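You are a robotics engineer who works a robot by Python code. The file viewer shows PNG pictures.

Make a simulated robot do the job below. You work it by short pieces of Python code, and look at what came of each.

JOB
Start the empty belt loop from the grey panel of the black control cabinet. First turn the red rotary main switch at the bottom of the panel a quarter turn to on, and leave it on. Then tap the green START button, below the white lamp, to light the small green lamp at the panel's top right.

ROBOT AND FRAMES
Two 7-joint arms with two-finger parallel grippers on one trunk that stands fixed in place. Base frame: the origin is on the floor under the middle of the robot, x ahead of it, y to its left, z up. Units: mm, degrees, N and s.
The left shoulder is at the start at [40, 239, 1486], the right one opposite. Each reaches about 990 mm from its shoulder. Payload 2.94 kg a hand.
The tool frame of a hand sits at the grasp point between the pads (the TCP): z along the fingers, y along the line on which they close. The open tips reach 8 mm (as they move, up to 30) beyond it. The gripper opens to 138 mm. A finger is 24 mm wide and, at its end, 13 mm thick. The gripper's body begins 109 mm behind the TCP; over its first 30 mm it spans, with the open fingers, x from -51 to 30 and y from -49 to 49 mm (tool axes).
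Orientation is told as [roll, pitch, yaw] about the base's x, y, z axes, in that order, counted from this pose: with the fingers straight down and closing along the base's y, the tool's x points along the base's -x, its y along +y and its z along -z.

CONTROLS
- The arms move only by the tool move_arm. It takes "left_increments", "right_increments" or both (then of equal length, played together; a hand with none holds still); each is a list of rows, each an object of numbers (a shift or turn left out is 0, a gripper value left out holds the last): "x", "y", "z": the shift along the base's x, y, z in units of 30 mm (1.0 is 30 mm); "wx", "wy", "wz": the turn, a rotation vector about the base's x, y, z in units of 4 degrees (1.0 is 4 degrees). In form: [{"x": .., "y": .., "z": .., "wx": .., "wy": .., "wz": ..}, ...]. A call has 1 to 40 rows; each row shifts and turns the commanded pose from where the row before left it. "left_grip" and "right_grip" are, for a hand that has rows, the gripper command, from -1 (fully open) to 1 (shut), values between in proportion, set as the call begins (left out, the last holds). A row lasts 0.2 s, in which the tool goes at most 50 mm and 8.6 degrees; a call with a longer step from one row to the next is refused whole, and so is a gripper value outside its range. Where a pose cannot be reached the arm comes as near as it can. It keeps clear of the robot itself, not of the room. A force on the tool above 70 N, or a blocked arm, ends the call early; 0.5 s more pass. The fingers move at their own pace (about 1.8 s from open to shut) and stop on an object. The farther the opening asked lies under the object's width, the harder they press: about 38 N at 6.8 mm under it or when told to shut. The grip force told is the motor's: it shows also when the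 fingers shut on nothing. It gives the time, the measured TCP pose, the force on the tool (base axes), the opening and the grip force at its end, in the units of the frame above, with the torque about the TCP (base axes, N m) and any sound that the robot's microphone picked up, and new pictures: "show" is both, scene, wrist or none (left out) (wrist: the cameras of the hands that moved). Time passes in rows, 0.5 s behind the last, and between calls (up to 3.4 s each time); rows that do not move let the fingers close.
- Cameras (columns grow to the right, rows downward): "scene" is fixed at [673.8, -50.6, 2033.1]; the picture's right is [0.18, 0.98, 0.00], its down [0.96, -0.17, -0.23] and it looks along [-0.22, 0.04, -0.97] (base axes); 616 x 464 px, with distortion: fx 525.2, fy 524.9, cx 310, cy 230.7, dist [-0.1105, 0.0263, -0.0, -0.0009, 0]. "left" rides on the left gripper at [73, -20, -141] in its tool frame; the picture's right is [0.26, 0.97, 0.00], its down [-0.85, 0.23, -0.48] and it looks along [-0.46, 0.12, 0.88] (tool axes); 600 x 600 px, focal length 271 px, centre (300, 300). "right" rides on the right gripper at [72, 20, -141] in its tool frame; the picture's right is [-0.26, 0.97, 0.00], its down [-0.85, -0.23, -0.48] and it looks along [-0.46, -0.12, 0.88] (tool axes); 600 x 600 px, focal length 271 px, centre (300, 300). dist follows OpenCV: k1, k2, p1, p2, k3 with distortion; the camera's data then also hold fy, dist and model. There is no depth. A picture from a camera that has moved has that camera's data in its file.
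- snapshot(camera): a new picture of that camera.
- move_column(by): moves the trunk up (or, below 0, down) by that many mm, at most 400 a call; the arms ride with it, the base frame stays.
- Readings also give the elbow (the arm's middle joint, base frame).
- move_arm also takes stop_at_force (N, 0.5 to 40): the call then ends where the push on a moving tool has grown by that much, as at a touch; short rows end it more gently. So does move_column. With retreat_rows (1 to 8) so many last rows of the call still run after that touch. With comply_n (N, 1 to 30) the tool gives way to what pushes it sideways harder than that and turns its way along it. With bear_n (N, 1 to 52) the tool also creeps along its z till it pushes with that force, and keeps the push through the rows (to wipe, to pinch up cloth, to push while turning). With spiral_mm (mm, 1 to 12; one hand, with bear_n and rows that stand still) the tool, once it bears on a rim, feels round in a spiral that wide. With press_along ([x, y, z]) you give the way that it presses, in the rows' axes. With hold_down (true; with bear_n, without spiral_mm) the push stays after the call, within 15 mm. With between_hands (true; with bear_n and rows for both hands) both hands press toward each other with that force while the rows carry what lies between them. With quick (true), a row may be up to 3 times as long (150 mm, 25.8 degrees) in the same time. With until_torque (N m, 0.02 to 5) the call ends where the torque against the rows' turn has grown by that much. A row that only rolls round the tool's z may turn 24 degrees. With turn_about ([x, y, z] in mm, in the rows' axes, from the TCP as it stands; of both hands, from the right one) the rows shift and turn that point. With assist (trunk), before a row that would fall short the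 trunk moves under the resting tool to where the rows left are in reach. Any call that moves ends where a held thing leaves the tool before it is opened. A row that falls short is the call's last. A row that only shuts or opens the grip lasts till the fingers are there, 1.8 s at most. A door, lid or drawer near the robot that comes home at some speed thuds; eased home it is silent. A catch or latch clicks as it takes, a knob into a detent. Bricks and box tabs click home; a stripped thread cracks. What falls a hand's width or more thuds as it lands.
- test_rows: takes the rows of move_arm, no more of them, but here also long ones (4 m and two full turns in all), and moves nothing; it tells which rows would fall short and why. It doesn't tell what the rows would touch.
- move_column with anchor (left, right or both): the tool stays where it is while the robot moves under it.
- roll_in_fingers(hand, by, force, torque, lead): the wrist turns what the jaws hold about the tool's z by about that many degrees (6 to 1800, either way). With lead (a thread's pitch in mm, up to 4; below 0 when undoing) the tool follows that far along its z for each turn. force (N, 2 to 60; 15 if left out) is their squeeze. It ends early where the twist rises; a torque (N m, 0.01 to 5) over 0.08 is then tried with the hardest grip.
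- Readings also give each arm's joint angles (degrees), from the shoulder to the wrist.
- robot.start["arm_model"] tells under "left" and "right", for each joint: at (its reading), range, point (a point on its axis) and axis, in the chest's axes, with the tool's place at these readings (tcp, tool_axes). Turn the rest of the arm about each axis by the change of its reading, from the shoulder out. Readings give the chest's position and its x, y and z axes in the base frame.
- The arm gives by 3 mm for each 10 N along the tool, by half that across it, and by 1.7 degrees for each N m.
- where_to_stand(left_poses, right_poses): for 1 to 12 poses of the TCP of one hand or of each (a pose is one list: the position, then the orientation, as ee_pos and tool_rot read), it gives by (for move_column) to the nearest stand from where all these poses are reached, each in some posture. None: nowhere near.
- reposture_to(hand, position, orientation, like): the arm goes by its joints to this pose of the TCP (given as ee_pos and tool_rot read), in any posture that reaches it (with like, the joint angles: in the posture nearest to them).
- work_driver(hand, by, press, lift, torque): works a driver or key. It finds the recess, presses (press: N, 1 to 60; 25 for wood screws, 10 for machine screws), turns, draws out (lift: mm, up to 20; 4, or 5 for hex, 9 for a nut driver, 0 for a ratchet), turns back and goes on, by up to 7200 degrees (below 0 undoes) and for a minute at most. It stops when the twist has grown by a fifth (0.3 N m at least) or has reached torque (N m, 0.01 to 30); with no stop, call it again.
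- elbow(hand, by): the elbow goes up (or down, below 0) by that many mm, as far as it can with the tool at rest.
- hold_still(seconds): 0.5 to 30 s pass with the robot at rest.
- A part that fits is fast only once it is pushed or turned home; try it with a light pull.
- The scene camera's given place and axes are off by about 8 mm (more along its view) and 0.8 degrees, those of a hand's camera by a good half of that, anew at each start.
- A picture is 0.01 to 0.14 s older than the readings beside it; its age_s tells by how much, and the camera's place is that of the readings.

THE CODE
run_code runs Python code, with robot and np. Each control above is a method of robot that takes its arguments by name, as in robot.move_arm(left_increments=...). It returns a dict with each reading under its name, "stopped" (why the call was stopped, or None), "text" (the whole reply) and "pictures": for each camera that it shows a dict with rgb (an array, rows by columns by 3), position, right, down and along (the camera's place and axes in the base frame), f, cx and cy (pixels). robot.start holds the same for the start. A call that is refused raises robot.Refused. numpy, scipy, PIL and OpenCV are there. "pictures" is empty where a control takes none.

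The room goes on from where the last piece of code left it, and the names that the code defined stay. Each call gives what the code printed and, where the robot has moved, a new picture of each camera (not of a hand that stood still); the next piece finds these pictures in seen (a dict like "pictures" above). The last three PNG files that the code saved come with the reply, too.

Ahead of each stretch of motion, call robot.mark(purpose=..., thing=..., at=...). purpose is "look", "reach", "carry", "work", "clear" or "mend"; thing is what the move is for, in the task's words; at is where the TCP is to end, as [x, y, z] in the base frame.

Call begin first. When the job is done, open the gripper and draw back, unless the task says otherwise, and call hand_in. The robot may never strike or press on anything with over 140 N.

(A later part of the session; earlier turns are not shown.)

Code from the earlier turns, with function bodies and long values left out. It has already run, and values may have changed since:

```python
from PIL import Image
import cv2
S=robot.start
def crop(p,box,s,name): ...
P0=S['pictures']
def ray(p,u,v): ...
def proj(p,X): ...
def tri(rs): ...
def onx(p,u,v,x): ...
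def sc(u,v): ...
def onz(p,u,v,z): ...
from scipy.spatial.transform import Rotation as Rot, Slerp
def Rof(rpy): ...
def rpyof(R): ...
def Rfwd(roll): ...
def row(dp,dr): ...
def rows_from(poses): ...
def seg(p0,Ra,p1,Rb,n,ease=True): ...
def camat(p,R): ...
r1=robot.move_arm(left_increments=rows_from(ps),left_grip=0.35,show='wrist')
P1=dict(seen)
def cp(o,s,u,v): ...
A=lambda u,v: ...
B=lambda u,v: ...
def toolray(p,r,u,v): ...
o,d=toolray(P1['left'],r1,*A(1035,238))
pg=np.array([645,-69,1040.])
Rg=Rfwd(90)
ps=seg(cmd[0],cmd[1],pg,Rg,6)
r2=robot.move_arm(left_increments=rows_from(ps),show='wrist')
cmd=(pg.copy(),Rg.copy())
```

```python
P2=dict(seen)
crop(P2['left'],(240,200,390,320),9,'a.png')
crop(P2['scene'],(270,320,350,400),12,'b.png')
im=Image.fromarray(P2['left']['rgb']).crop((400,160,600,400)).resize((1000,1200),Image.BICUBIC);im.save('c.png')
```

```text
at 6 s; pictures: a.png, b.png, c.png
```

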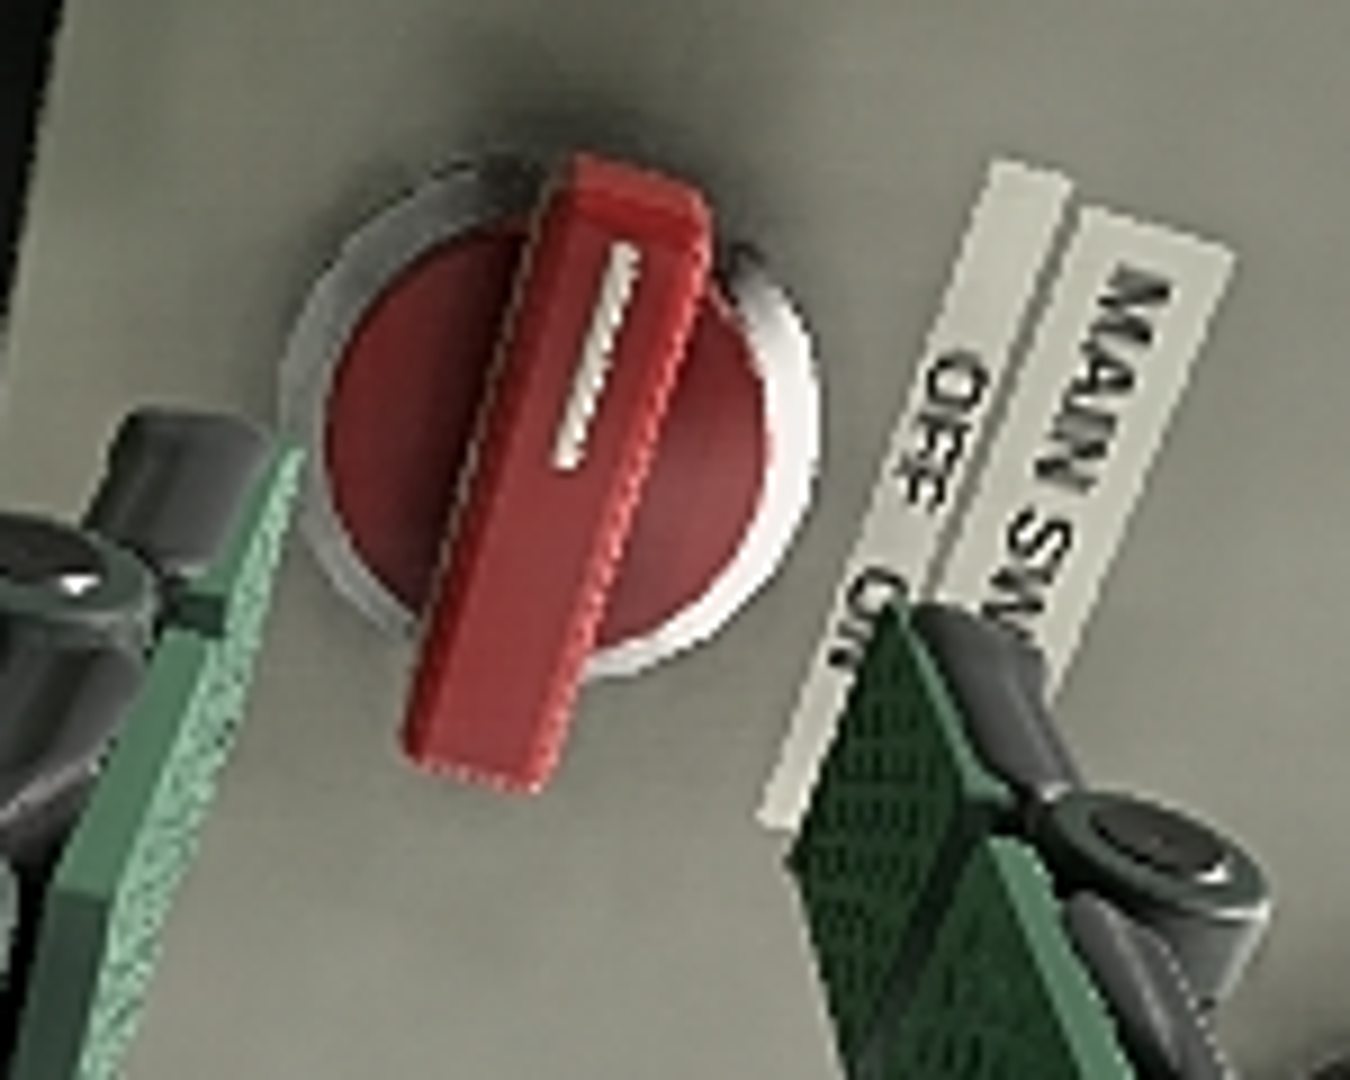

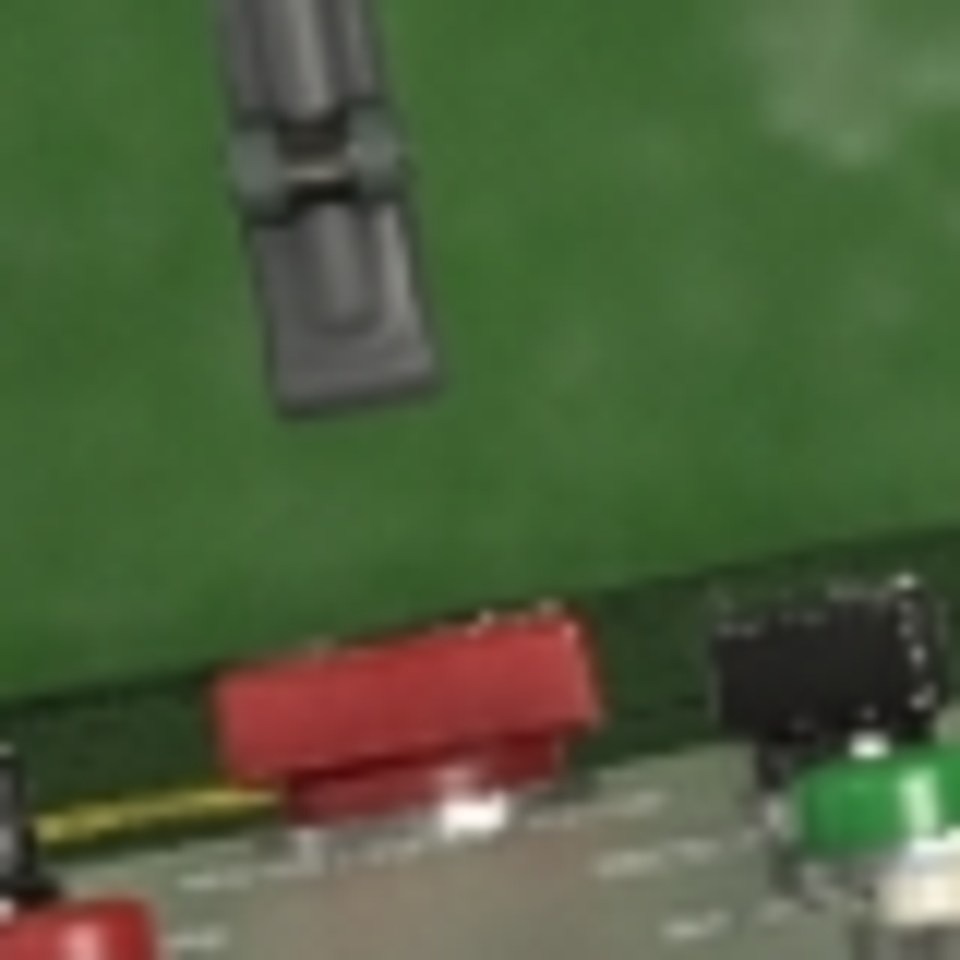

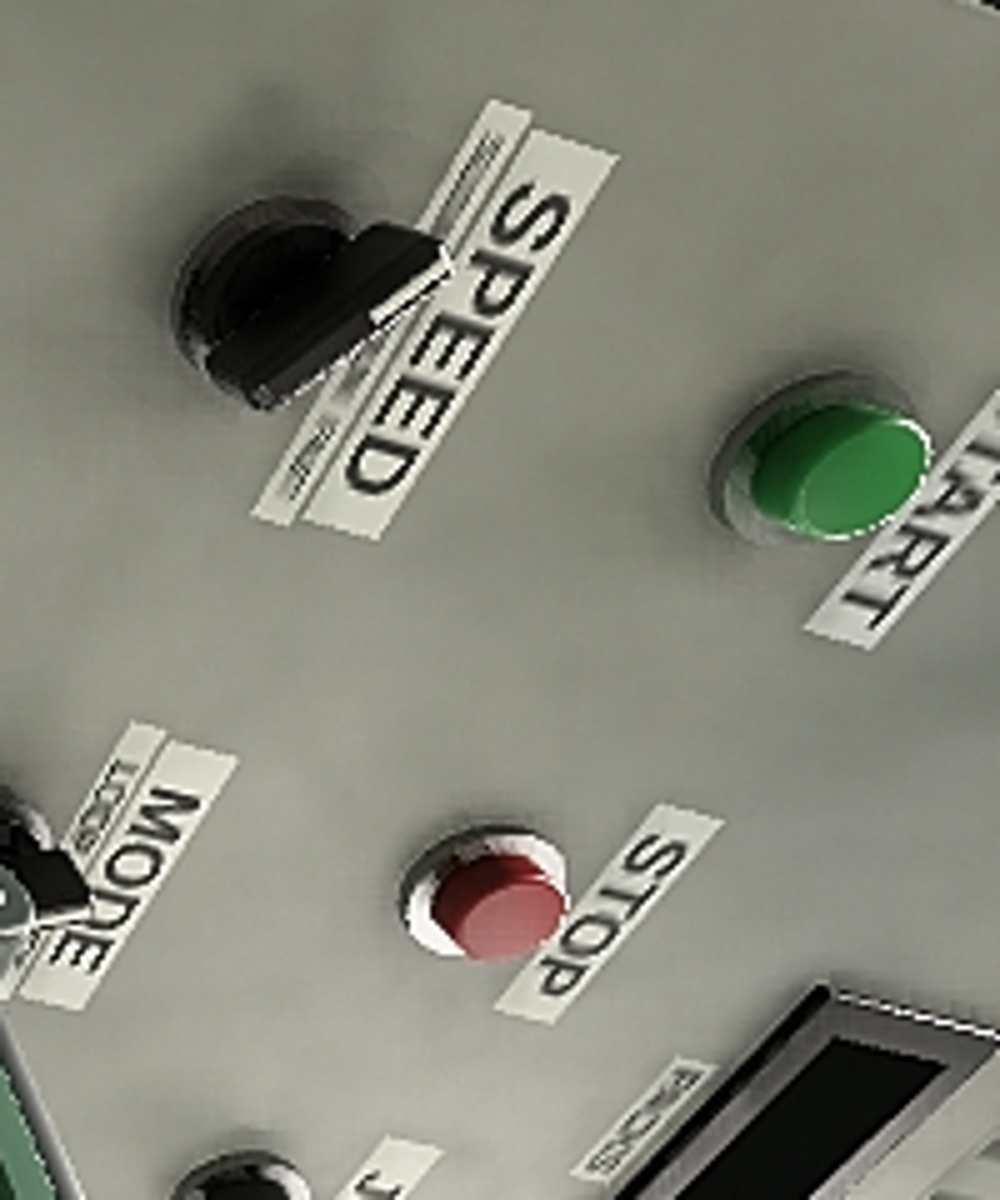

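```python
from scipy.optimize import least_squares
C=lambda u,v: cp((240,200),9,u,v)
D=lambda u,v: cp((270,320),12,u,v)
E=lambda u,v: cp((400,160),5,u,v)
for n,uv,z in [('tipR',D(278,418),1068),('tipL',D(443,388),1068),('barR',D(212,678),1046),('barL',D(580,608),1046),('barR back',D(230,790),1046),('barL back',D(603,720),1046),('disc R',D(290,825),1040),('disc L',D(562,778),1040)]:
    print(n,onz(P2['scene'],*uv,z).round(1))
L0=lambda u,v: cp((0,170),4,u,v)
Rr=lambda u,v: cp((240,220),4,u,v)
def subpix(p,uv,w=3):
    g=cv2.cvtColor(p['rgb'],cv2.COLOR_RGB2GRAY)
    c=np.array([[uv]],np.float32)
    return tuple(cv2.cornerSubPix(g,c,(w,w),(-1,-1),(3,30,0.01))[0,0])
views={'L0':(P0['left'],'L',S),'L1':(P1['left'],'L',r1),'L2':(P2['left'],'L',r2),'R0':(P0['right'],'R',None),'S':(P2['scene'],'S',None)}
obs={
'markin':{'L1':A(357,487),'L2':C(565,466)},
'markout':{'L1':A(452,298),'L2':C(628,243)},
'start':{'L1':B(296,325),'L2':E(864,478),'S':sc(1056,173)},
'startlab3':{'L1':B(284,571),'L2':E(803,628)},
'startlab4':{'L1':B(385,636),'L2':E(871,651)},
'mainlab':{'L1':A(1092,513),'L2':C(1237,253)},
'screwBL':{'L0':L0(865,323),'L1':(234.3,151),'L2':(292,68.5),'R0':Rr(875,133),'S':sc(1151,140)},
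'screwBR':{'L0':L0(125,133),'R0':Rr(183,298),'S':sc(290,292)},
'stop':{'L0':L0(243,410),'L2':E(515,922),'R0':Rr(801,440),'S':sc(780,226)},
'estop':{'L0':L0(35,152),'R0':Rr(307,330),'S':sc(368,212)},
'y1':{'L1':(38.5,176),'L2':(31,185),'L0':L0(745,224),'R0':Rr(570,93)},
'y2':{'L1':(83,204),'L2':(107,205),'L0':L0(763,203),'R0':Rr(591,124)},
'y3':{'L1':(40.5,321),'L2':(115,348),'L0':L0(497,159),'R0':Rr(364,181)},
'y4':{'L2':(58,336),'L0':L0(539,143),'R0':Rr(355,148)},
'panelBL':{'L1':(226.5,134.5),'L2':(274,43),'L0':L0(888,322)},
'barc3':{'L1':A(170,722),'L2':C(402,750)},
'stoplab1':{'L2':E(725,822),'R0':Rr(937,513)},
'stoplab2':{'L2':E(553,1025),'R0':Rr(766,547)},
'stoplab3':{'L2':E(494,1008),'R0':Rr(748,515)},
}
# y1/y2 in L0: swap check by triangulation residual
for n,d in obs.items():
    X,e=tri([ray(views[v][0],*uv) for v,uv in d.items()]);print(n,X.round(1),dict(zip(d,e)))
```

```text
tipR [ 673.3  -82.1 1068. ]
tipL [ 673.3  -57.  1068. ]
barR [ 710.   -99.4 1046. ]
barL [ 709.6  -42.4 1046. ]
barR back [ 726.9  -99.5 1046. ]
barL back [ 726.7  -41.9 1046. ]
disc R [ 734.   -91.7 1040. ]
disc L [ 734.5  -49.6 1040. ]
markin [ 709.7  -61.6 1039.7] {'L1': 1.0, 'L2': 1.0}
markout [ 710.4  -41.3 1039.6] {'L1': 1.4, 'L2': 1.4}
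start [ 726.    -9.5 1265.2] {'L1': 2.5, 'L2': 0.7, 'S': 1.9}
startlab3 [ 740.5  -37.9 1290.9] {'L1': 1.4, 'L2': 1.4}
startlab4 [ 739.3  -38.2 1305.6] {'L1': 1.5, 'L2': 1.5}
mainlab [ 739.1  -32.9 1098.7] {'L1': 1.8, 'L2': 1.8}
screwBL [ 736.8   50.4 1001.9] {'L0': 5.5, 'L1': 1.6, 'L2': 1.7, 'R0': 5.8, 'S': 0.8}
screwBR [ 737.2 -368.   996.5] {'L0': 5.1, 'R0': 5.8, 'S': 1.3}
stop [ 726.4 -109.4 1266.9] {'L0': 6.5, 'L2': 1.1, 'R0': 6.2, 'S': 1.3}
estop [ 701.9 -287.5 1136.9] {'L0': 6.3, 'R0': 6.8, 'S': 1.9}
y1 [744.9 -78.3 814.6] {'L1': 4.7, 'L2': 1.3, 'L0': 9.8, 'R0': 4.5}
y2 [731.3 -70.6 876.9] {'L1': 4.1, 'L2': 4.8, 'L0': 22.0, 'R0': 14.8}
y3 [ 741.9 -236.2  870.2] {'L1': 2.4, 'L2': 2.2, 'L0': 7.8, 'R0': 6.0}
y4 [ 739.5 -236.9  812.5] {'L2': 3.9, 'L0': 5.9, 'R0': 3.7}
panelBL [733.5  60.1 988.1] {'L1': 1.6, 'L2': 2.9, 'L0': 2.4}
barc3 [ 711.5  -92.9 1032.6] {'L1': 0.8, 'L2': 0.8}
stoplab1 [ 742.4  -81.4 1310. ] {'L2': 0.7, 'R0': 0.7}
stoplab2 [ 742.3 -139.2 1309.8] {'L2': 0.8, 'R0': 0.8}
stoplab3 [ 741.7 -138.3 1292.9] {'L2': 0.5, 'R0': 0.5}
at 6 s; pictures: none, as the robot has not moved
```

```python
obs['y1']['L0'],obs['y2']['L0']=obs['y2']['L0'],obs['y1']['L0']
def corr(p,e):
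    M=np.array([p['right'],p['down'],p['along']]).T
    U,_,Vt=np.linalg.svd(M);M=U@Vt
    M2=M@Rot.from_rotvec(np.radians(e[3:])).as_matrix()
    q=dict(p);q['position']=p['position']+M@e[:3];q['right'],q['down'],q['along']=M2.T
    return q
def toW(r,t): return np.array(r['left_ee_pos'])+Rof(r['left_tool_rot'])@np.array(t)
def fit():
    names=list(obs);Xi=np.array([tri([ray(views[v][0],*uv) for v,uv in obs[n].items()])[0] for n in names])
    vn=list(views)
    def res(x):
        E_={'L':x[0:6],'R':x[6:12],'S':x[12:18]};tz,hx,hy=x[18:21];pv=x[21:21+6*len(vn)].reshape(-1,6);X=x[21+6*len(vn):].reshape(-1,3)
        cams={v:corr(views[v][0],E_[views[v][1]]+pv[i]) for i,v in enumerate(vn)}
        out=[]
        for n,Xn in zip(names,X):
            for v,uv in obs[n].items(): out+=list((proj(cams[v],Xn)-uv)/0.5)
        cL=corr(P2['left'],E_['L'])
        for t,uv in [((hx,-hy,tz),C(303,445)),((hx,hy,tz),C(893,600)),((-hx,hy,tz),C(787,862))]:
            out+=list((proj(cL,toW(r2,t))-uv)/0.7)
        for t,uv in [((-12,27,tz),D(278,418)),((12,27,tz),D(443,388))]:
            out+=list((proj(cams['S'],toW(r2,t))-uv)/0.5)
        out+=[(tz-28.5)/1.5,(hx-11.5)/1,(hy-22.75)/0.7]
        out+=list(x[0:3]/3)+list(x[3:6]/0.3)+list(x[6:9]/3)+list(x[9:12]/0.3)+list(x[12:15]/6)+list(x[15:18]/0.5)
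        out+=list((pv[:,:3]/0.5).ravel())+list((pv[:,3:]/0.1).ravel())
        return np.array(out)
    x0=np.r_[np.zeros(18),28.5,11.5,22.75,np.zeros(6*len(vn)),Xi.ravel()]
    s=least_squares(res,x0,loss='soft_l1')
    x=s.x;print('cost',s.cost,len(s.fun),'L',x[:6].round(2),'R',x[6:12].round(2),'S',x[12:18].round(2),'tip',x[18:21].round(1))
    X=dict(zip(names,x[21+6*len(vn):].reshape(-1,3)))
    return x,X
xf,XF=fit()
for n in XF: print(n,XF[n].round(1))
c2=corr(P2['left'],xf[:6])
xb=XF['markin'][0]
for n,uv in [('c1',C(562,190)),('c2',C(697,225)),('c3',C(402,752)),('c4',C(545,793))]: print(n,onx(c2,*uv,xb).round(1))
```

```text
cost 22.128479350256363 169 L [ 1.08  4.48 -5.56  0.03 -0.12 -0.15] R [-0.21 -4.79  0.37  0.04 -0.13 -0.16] S [ 2.28 -3.92  0.38 -0.17 -0.12  0.05] tip [27.7 11.8 22.9]
markin [ 708.1  -64.8 1041. ]
markout [ 708.6  -44.1 1040.9]
start [ 724.1  -10.3 1270.1]
startlab3 [ 736.8  -39.6 1294.6]
startlab4 [ 735.5  -39.9 1309.4]
mainlab [ 737.2  -35.3 1101. ]
screwBL [ 735.9   49.5 1001.7]
screwBR [ 735.  -367.7 1002.8]
stop [ 724.  -110.1 1270.2]
estop [ 699.8 -287.5 1141.4]
y1 [735.7 -78.6 814.8]
y2 [738.9 -79.7 871.6]
y3 [ 739.1 -240.1  870.4]
y4 [ 738.9 -240.3  810.8]
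panelBL [737.6  59.4 986.6]
barc3 [ 710.2  -97.1 1033.7]
stoplab1 [ 735.3  -81.6 1309. ]
stoplab2 [ 735.3 -139.2 1309.1]
stoplab3 [ 734.7 -138.3 1292.3]
c1 [ 708.1  -42.  1034.3]
c2 [ 708.1  -41.8 1046.2]
c3 [ 708.1  -96.7 1033.8]
c4 [ 708.1  -97.3 1048. ]
at 6 s; pictures: none, as the robot has not moved
```

```python
print(r2['pictures']['left']['position'],P2['left']['position'],r2['pictures']['left']['along'],P2['left']['along'])
print(r1['pictures']['left']['position'],P1['left']['position'])
s=robot.snapshot(camera='left');print(s.keys());print(s['text'])
```

```text
[ 504.     3.3 1020. ] [ 504.     3.3 1020. ] [ 0.8774 -0.4629  0.126 ] [ 0.8774 -0.4629  0.126 ]
[ 462.6   20.2 1135.8] [ 462.6   20.2 1135.8]
dict_keys(['stopped', 'text', 'taken', 'pictures'])
taken
at 6 s; pictures: none, as the robot has not moved
```

```python
robot.mark(purpose="reach",thing="red rotary main switch",at=[693.5,-69.8,1040.7])
d=np.array([48.5,-0.6,-0.5])
rows=[row(d*f,[0,0,0]) for f in [0.2,0.3,0.25,0.17,0.08]]
r3=robot.move_arm(left_increments=rows,left_grip=0.55,stop_at_force=6,show='wrist')
print(r3['text'])
```

```text
time: 8.3
left_ee_pos: [694.5, -69.0, 1040.4]
left_tool_rot: [90.0, 0.0, -90.1]
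left_contact_force: [0.0, 0.7, -0.3]
left_moment: [-0.02, 0.02, 0.01]
left_gripper_width: 31.0
left_finger_force: 0.0
left_joint angles: [71.1, 0.4, -134.0, 58.5, -2.7, -83.6, 59.4]
left_elbow: [365.9, 161.7, 1301.9]
right_ee_pos: [522.3, -271.2, 1468.5]
right_tool_rot: [0.1, 0.0, 0.1]
right_contact_force: [-0.3, 0.6, 0.4]
right_moment: [0.02, 0.04, -0.01]
right_gripper_width: 138.0
right_finger_force: 0.0
right_joint angles: [92.2, 68.1, -58.0, 82.8, -77.3, 113.5, -141.1]
right_elbow: [299.8, -494.5, 1581.0]
left joints allow a turn about the tool's z of: [240.0, -130.0]
trunk travel left (down, up): [-625.0, 109.0]
chest position: [2.2, -0.1, 1455.1]
chest axes: [[1.0, 0.0, -0.0029], [0.0, 1.0, 0.0003], [0.0029, -0.0003, 1.0]]
at 8 s; pictures: scene, left
```

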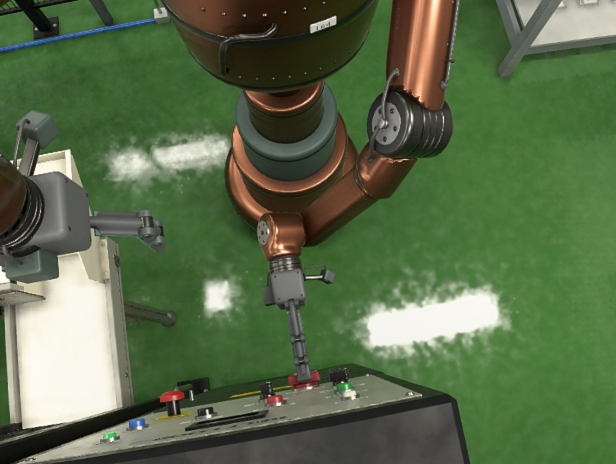

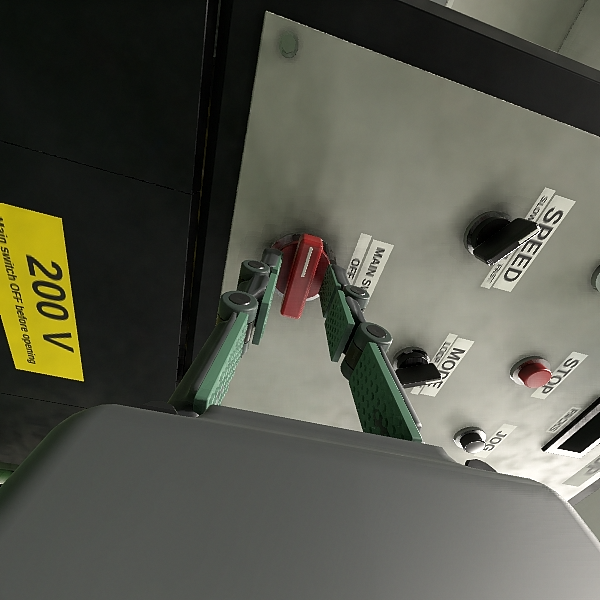

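```python
P3=dict(seen)
crop(P3['left'],(240,215,370,345),9,'a.png')
crop(P3['scene'],(270,340,350,400),14,'b.png')
c3=corr(P3['left'],xf[:6])
for n in ['markin','markout','barc3']: print(n,((proj(c3,XF[n])-[240,215]+.5)*9-.5).round())
```

```text
markin [557. 550.]
markout [637. 277.]
barc3 [359. 882.]
at 8 s; pictures: a.png, b.png
```

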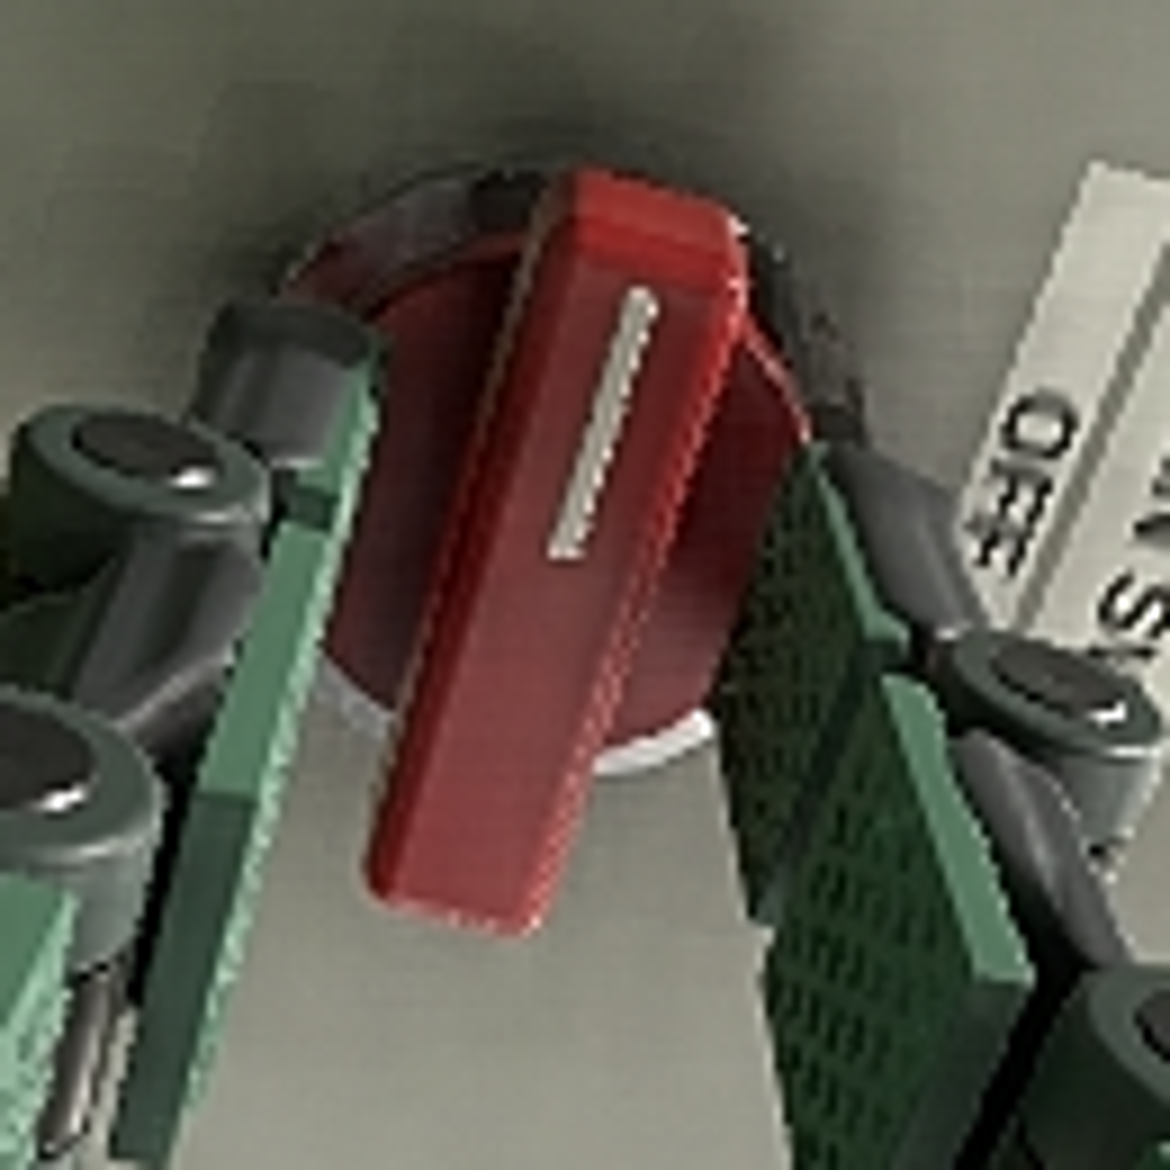

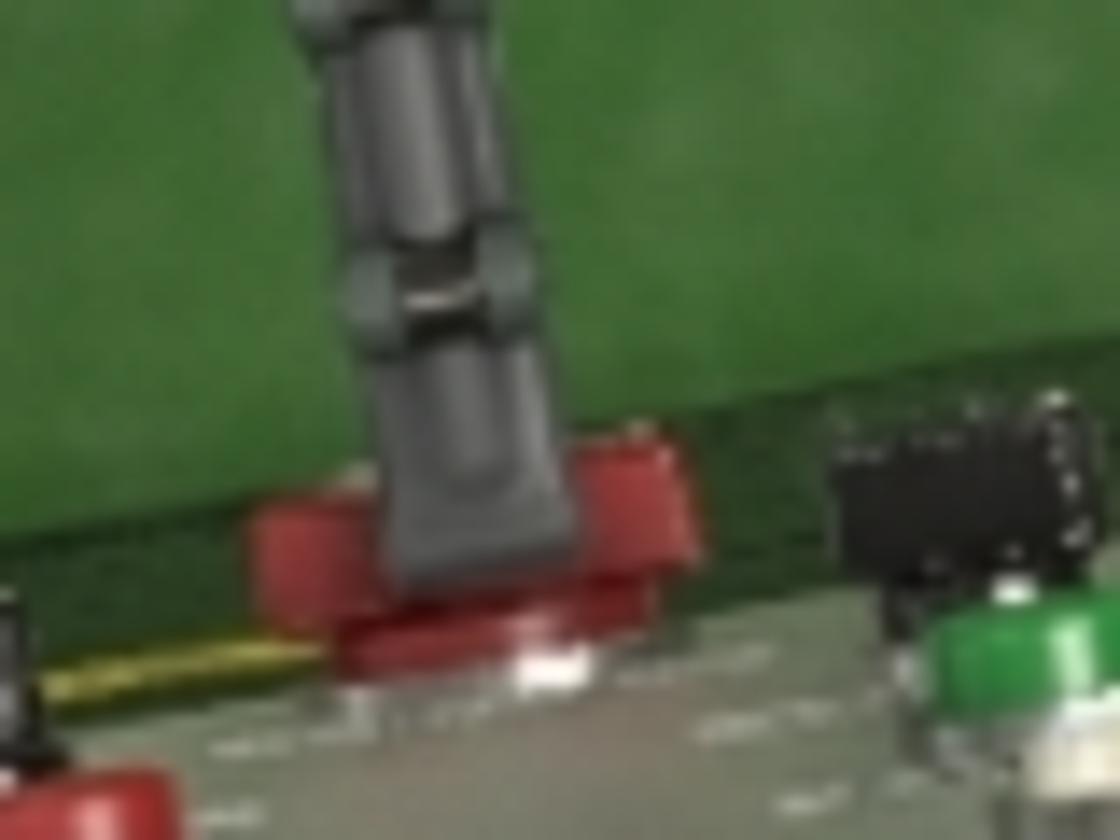

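```python
robot.mark(purpose="work",thing="red rotary main switch",at=[694,-69.6,1040.6])
r4=robot.move_arm(left_increments=[row([-0.5,-0.5,0.2],[0,0,0]),row([0,0,0],[0,0,0]),row([0,0,0],[0,0,0])],left_grip=1.0,show='wrist')
print(r4['text'])
```

```text
time: 9.6
left_ee_pos: [694.4, -69.7, 1040.4]
left_tool_rot: [89.9, 0.0, -90.1]
left_contact_force: [1.1, -1.4, 0.4]
left_mean force: [0.47, -1.34, 0.37]
left_moment: [0.01, 0.04, -0.02]
left_gripper_width: 15.3
left_finger_force: 38.0
left_joint angles: [70.1, 0.9, -132.3, 57.9, -4.4, -83.2, 58.2]
left_elbow: [364.9, 163.5, 1294.1]
right_ee_pos: [522.4, -271.7, 1468.3]
right_tool_rot: [0.1, 0.0, 0.0]
right_contact_force: [1.2, 0.4, 0.0]
right_mean force: [-0.09, 0.33, -0.59]
right_moment: [0.01, 0.0, 0.0]
right_gripper_width: 138.0
right_finger_force: 0.1
right_joint angles: [92.2, 68.1, -58.0, 82.8, -77.3, 113.5, -141.1]
right_elbow: [299.8, -494.5, 1581.0]
left joints allow a turn about the tool's z of: [240.0, -130.0]
trunk travel left (down, up): [-625.0, 109.0]
chest position: [2.3, -0.4, 1455.0]
chest axes: [[1.0, -0.0001, -0.003], [0.0001, 1.0, 0.0005], [0.003, -0.0005, 1.0]]
at 10 s; pictures: scene, left
```

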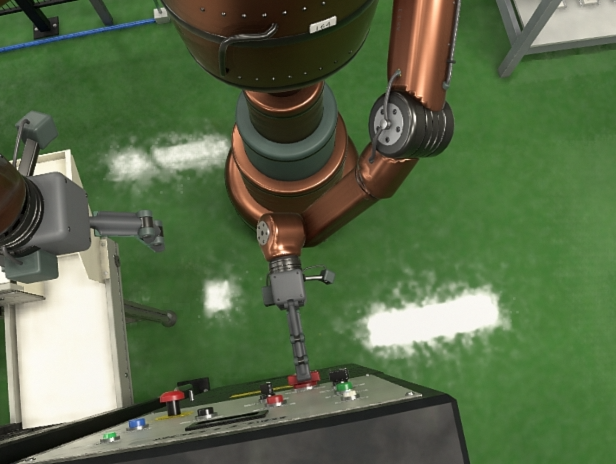

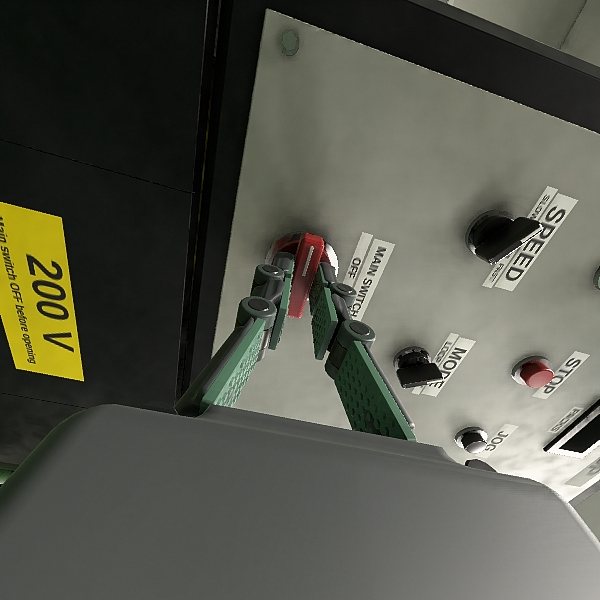

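```python
robot.mark(purpose="work",thing="red rotary main switch",at=[694.4,-69.7,1040.4])
ang=[4,7,8,8,8,8,8,8,8,8,7,5,3]
rows=[row([0,0,0],[a,0,0]) for a in ang]
print(sum(ang),robot.test_rows(left_increments=rows)['text'])
r5=robot.move_arm(left_increments=rows,until_torque=1.5,show='wrist')
print(r5['text'])
```

```text
90 every row is in reach
time: 12.8
left_ee_pos: [694.3, -70.8, 1039.9]
left_tool_rot: [-93.1, 89.9, 86.7]
left_contact_force: [1.4, -1.6, 4.4]
left_moment: [-0.15, -0.28, -0.04]
left_gripper_width: 15.3
left_finger_force: 38.2
left_joint angles: [66.3, 2.6, -125.4, 56.4, -11.5, -82.0, -36.4]
left_elbow: [358.0, 175.2, 1280.2]
right_ee_pos: [522.3, -271.5, 1468.4]
right_tool_rot: [0.1, 0.0, 0.0]
right_contact_force: [0.5, 0.8, 0.3]
right_moment: [0.01, 0.01, -0.01]
right_gripper_width: 138.0
right_finger_force: 0.1
right_joint angles: [92.1, 68.1, -58.0, 82.8, -77.3, 113.4, -141.1]
right_elbow: [301.7, -495.3, 1582.4]
left joints allow a turn about the tool's z of: [150.0, -230.0]
trunk travel left (down, up): [-625.0, 109.0]
chest position: [2.2, -0.4, 1455.5]
chest axes: [[1.0, -0.0001, -0.0029], [0.0001, 1.0, 0.0005], [0.0029, -0.0005, 1.0]]
at 13 s; pictures: scene, left
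```

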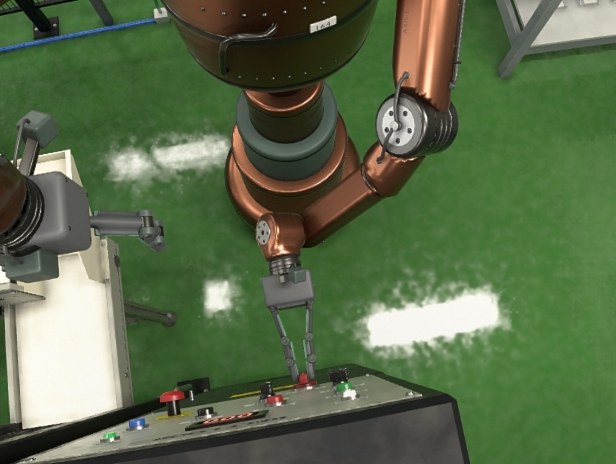

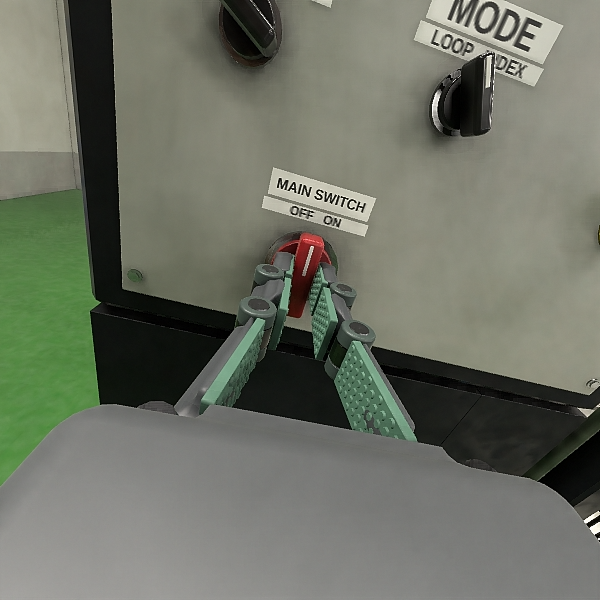

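```python
p5=np.array([694.3,-70.0,1040.4]);R5=Rfwd(180)
pa=np.array([652,-68,1046.]);pb=np.array([664,-10.3,1270.1])
rowsA=[row([0,0,0],[0,0,0])]*2+[row([-8,0,0],[0,0,0]),row([-18,0,0],[0,0,0]),row([-16.3,2,5.6],[0,0,0])]
ts=np.array([0,0.08,0.22,0.39,0.56,0.72,0.86,0.96,1.0])
bez=lambda t:(1-t)**3*pa+3*(1-t)**2*t*np.array([635,-55,1110.])+3*(1-t)*t*t*np.array([632,-12,1262.])+t**3*pb
tt=np.linspace(0,1,400);PP=np.array([bez(t) for t in tt]);sl=np.r_[0,np.cumsum(np.linalg.norm(np.diff(PP,axis=0),axis=1))];sl/=sl[-1]
way=[bez(np.interp(s,sl,tt)) for s in ts]
rowsB=rows_from([(p,R5) for p in way])
print([w.round() for w in way],[round(np.linalg.norm(b-a)) for a,b in zip(way[:-1],way[1:])])
t=robot.test_rows(left_increments=rowsA+rowsB+[row([38,0,0],[0,0,0])]);print(t['text'])
if t.get('every row is in reach') is not None or 'every row' in t['text']:
    robot.mark(purpose="clear",thing="red rotary main switch",at=pa.tolist())
    r6=robot.move_arm(left_increments=rowsA,left_grip=0.55,show='wrist')
    print(r6['text'])
```

```text
[array([ 652.,  -68., 1046.]), array([ 648.,  -64., 1064.]), array([ 643.,  -56., 1096.]), array([ 640.,  -46., 1136.]), array([ 640.,  -36., 1175.]), array([ 642.,  -26., 1212.]), array([ 647.,  -17., 1244.]), array([ 656.,  -12., 1265.]), array([ 664.,  -10., 1270.])] [19, 33, 41, 41, 38, 33, 24, 9]
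every row is in reach
time: 15.5
left_ee_pos: [652.0, -66.2, 1046.8]
left_tool_rot: [-57.4, 89.8, 122.5]
left_contact_force: [0.0, 0.4, -0.1]
left_moment: [0.03, 0.02, 0.02]
left_gripper_width: 30.9
left_finger_force: 0.0
left_joint angles: [66.2, 5.2, -124.1, 66.6, -13.4, -89.8, -38.6]
left_elbow: [360.0, 194.8, 1280.3]
right_ee_pos: [522.4, -271.3, 1468.3]
right_tool_rot: [0.1, 0.0, 0.0]
right_contact_force: [-0.1, 0.0, -0.2]
right_moment: [0.02, 0.01, -0.08]
right_gripper_width: 138.0
right_finger_force: 0.0
right_joint angles: [92.1, 68.1, -58.0, 82.8, -77.3, 113.5, -141.1]
right_elbow: [301.7, -495.3, 1582.4]
left joints allow a turn about the tool's z of: [150.0, -230.0]
trunk travel left (down, up): [-625.0, 109.0]
chest position: [2.3, -0.1, 1455.4]
chest axes: [[1.0, 0.0, -0.0031], [0.0, 1.0, 0.0003], [0.0031, -0.0003, 1.0]]
at 16 s; pictures: scene, left
```

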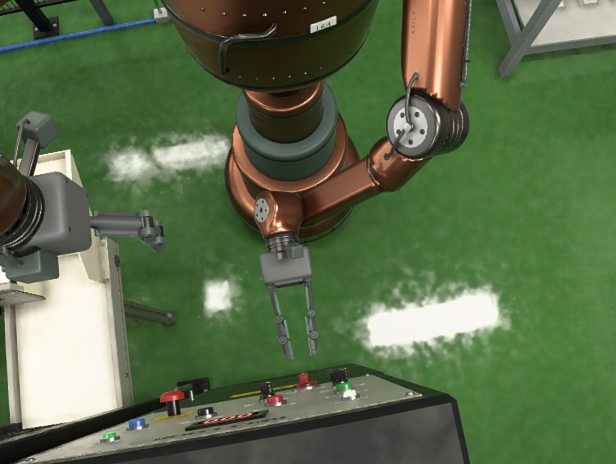

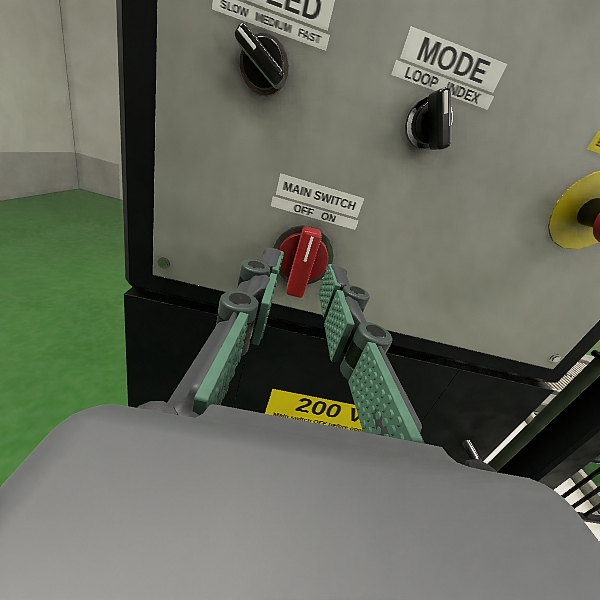

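```python
P6=dict(seen)
crop(P6['left'],(255,210,355,310),9,'a.png')
c6=corr(P6['left'],xf[:6])
g=P6['left']['rgb'].astype(float)
sub=g[230:270,298:318];m=(sub[...,1]>140)&(sub[...,2]>130)
vv,uu=np.nonzero(m);W=np.array([onx(c6,u+298,v+230,708.3) for u,v in zip(uu,vv)])
W=W[np.abs(W[:,1]+70)<4]
ev=np.linalg.svd(W-W.mean(0))[2][0];print('mark',W.mean(0).round(1),'angle from upright',np.degrees(np.arctan(ev[1]/ev[2])).round(1))
robot.mark(purpose="reach",thing="green START button",at=[694,-10.3,1270.1])
corr_d=pa-np.array(r6['left_ee_pos'])
way2=[w-corr_d*(1-s)*0.6 for w,s in zip(way,ts)]
r7=robot.move_arm(left_increments=rows_from([(p,R5) for p in way2]),left_grip=1.0,show='wrist')
print(r7['text'])
```

```text
mark [ 708.3  -71.9 1056.6] angle from upright -0.2
time: 17.6
left_ee_pos: [663.7, -10.7, 1270.7]
left_tool_rot: [-44.3, 89.8, 135.8]
left_contact_force: [0.5, 0.1, -0.4]
left_moment: [0.01, -0.01, 0.0]
left_gripper_width: 0.0
left_finger_force: 29.9
left_joint angles: [85.2, 28.2, -113.3, 104.5, -9.0, -96.1, -50.7]
left_elbow: [413.5, 295.1, 1442.4]
right_ee_pos: [522.3, -271.3, 1468.3]
right_tool_rot: [0.1, 0.0, 0.0]
right_contact_force: [0.1, 0.5, -0.9]
right_moment: [0.0, 0.01, -0.06]
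right_gripper_width: 138.0
right_finger_force: 0.0
right_joint angles: [92.0, 68.2, -58.0, 82.9, -77.3, 113.4, -141.1]
right_elbow: [301.7, -495.3, 1582.4]
left joints allow a turn about the tool's z of: [160.0, -290.0]
trunk travel left (down, up): [-625.0, 109.0]
chest position: [3.0, 0.1, 1454.4]
chest axes: [[1.0, 0.0, -0.003], [0.0, 1.0, 0.0002], [0.003, -0.0002, 1.0]]
at 18 s; pictures: scene, left, a.png
```

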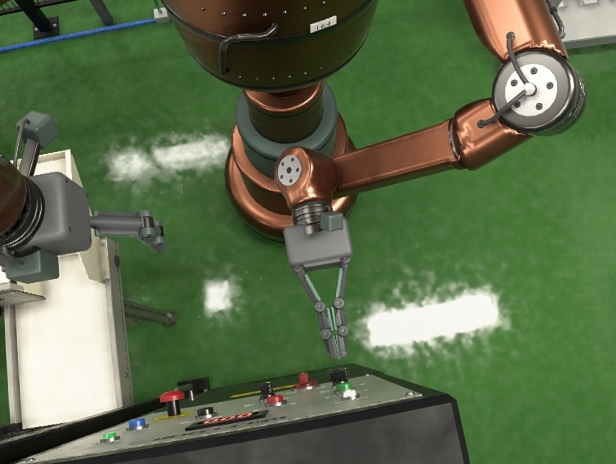

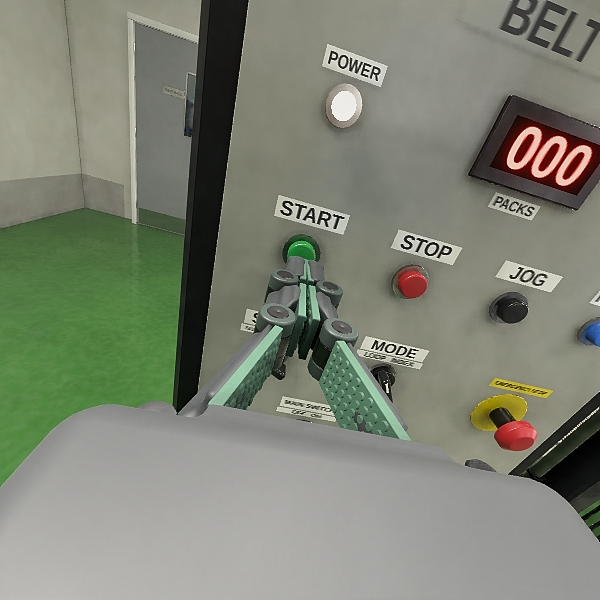

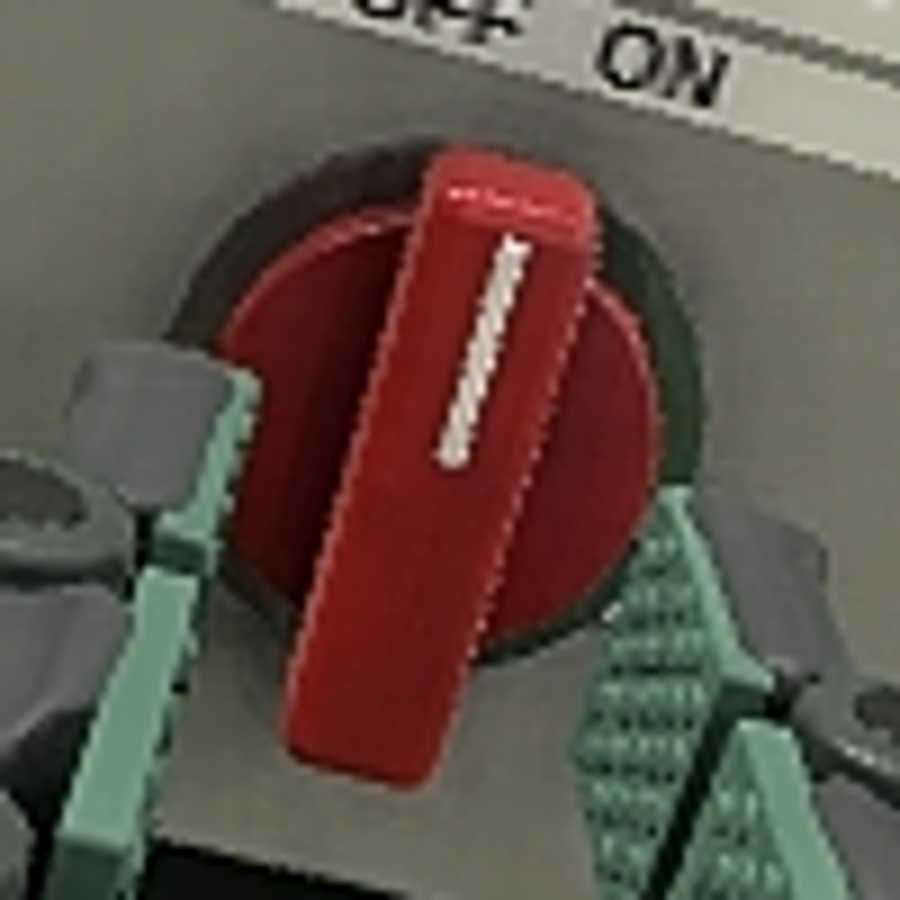

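```python
P7=dict(seen)
crop(P7['left'],(260,215,350,305),10,'a.png')
crop(P7['scene'],(300,330,380,410),12,'b.png')
crop(P7['scene'],(90,420,160,455),12,'c.png')
c7=corr(P7['left'],xf[:6])
print(((proj(c7,XF['start'])-[260,215]+.5)*10-.5).round(), ((proj(c7,toW(r7,[0,0,30+30]))-[260,215]+.5)*10-.5).round())
print(onx(c7,410.5,283,724).round(1),XF['stop'])
```

```text
[402. 426.] [408. 424.]
[ 724.  -106.3 1272.5] [ 723.99639832 -110.08103457 1270.2399623 ]
at 18 s; pictures: a.png, b.png, c.png
```

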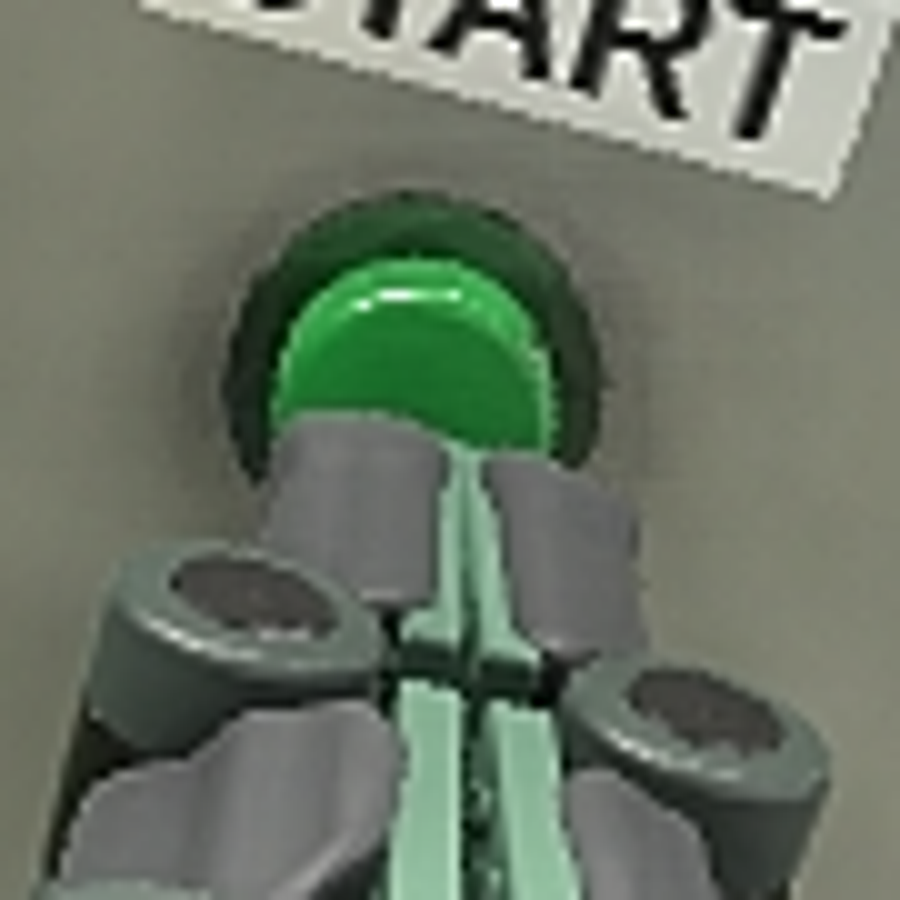

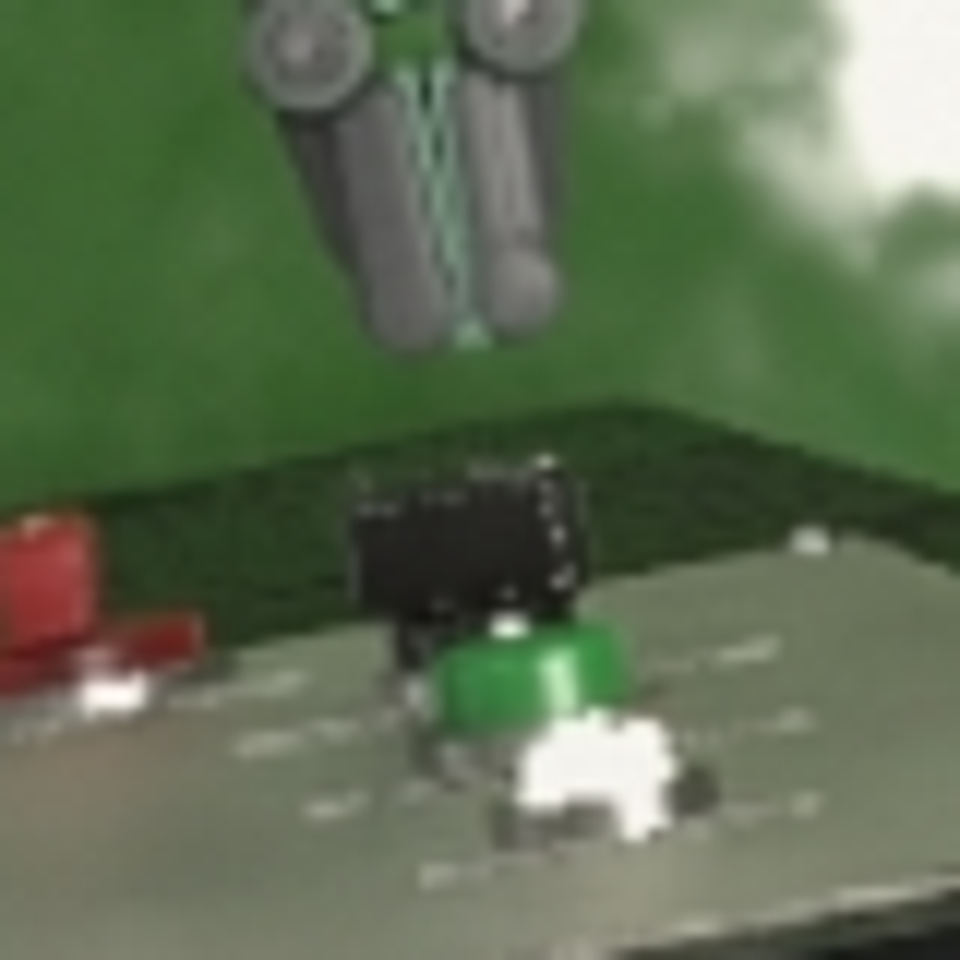

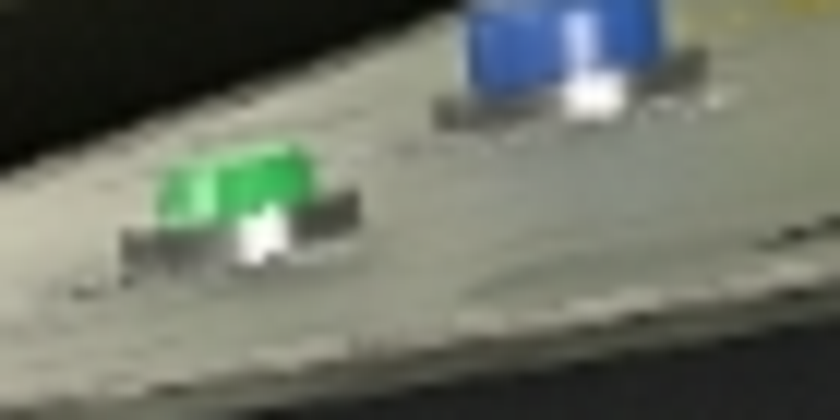

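```python
before=robot.snapshot(camera='right')['pictures']['right']
robot.mark(purpose="work",thing="green START button",at=[700,-10.7,1270.5])
rows=[row([5,0,0],[0,0,0])]*5+[row([2.5,0,0],[0,0,0])]*7+[row([-14,0,0],[0,0,0]),row([-18,0,0],[0,0,0]),row([-10,0,0],[0,0,0])]
r8=robot.move_arm(left_increments=rows,stop_at_force=12,retreat_rows=3,show='both')
print(r8['text'])
after=robot.snapshot(camera='right')['pictures']['right']
a=np.hstack([before['rgb'][330:450,280:500],after['rgb'][330:450,280:500]])
Image.fromarray(a).resize((a.shape[1]*3,a.shape[0]*3),Image.BICUBIC).save('a.png')
print(before['rgb'][411:418,312:319].mean((0,1)),after['rgb'][411:418,312:319].mean((0,1)))
```

```text
time: 22.2
left_ee_pos: [663.9, -10.1, 1269.2]
left_tool_rot: [-48.6, 90.0, 131.2]
left_contact_force: [-0.2, -0.7, 0.1]
left_moment: [0.0, -0.04, -0.01]
left_gripper_width: 0.0
left_finger_force: 30.1
left_joint angles: [85.2, 28.3, -113.2, 104.6, -9.0, -96.2, -50.9]
left_elbow: [414.3, 297.6, 1443.5]
right_ee_pos: [522.3, -271.3, 1468.4]
right_tool_rot: [0.1, 0.0, 0.0]
right_contact_force: [-0.1, -0.5, -0.3]
right_moment: [0.03, 0.0, 0.0]
right_gripper_width: 138.0
right_finger_force: 0.1
right_joint angles: [92.2, 68.1, -57.9, 82.7, -77.3, 113.5, -141.1]
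right_elbow: [299.4, -494.0, 1579.2]
left joints allow a turn about the tool's z of: [160.0, -290.0]
trunk travel left (down, up): [-625.0, 109.0]
chest position: [0.7, 0.0, 1454.4]
chest axes: [[1.0, 0.0, -0.003], [0.0, 1.0, 0.0002], [0.003, -0.0002, 1.0]]
heard: click
[ 37.06122449 149.69387755  66.69387755] [211.48979592 254.7755102  236.18367347]
at 22 s; pictures: scene, left, a.png
```

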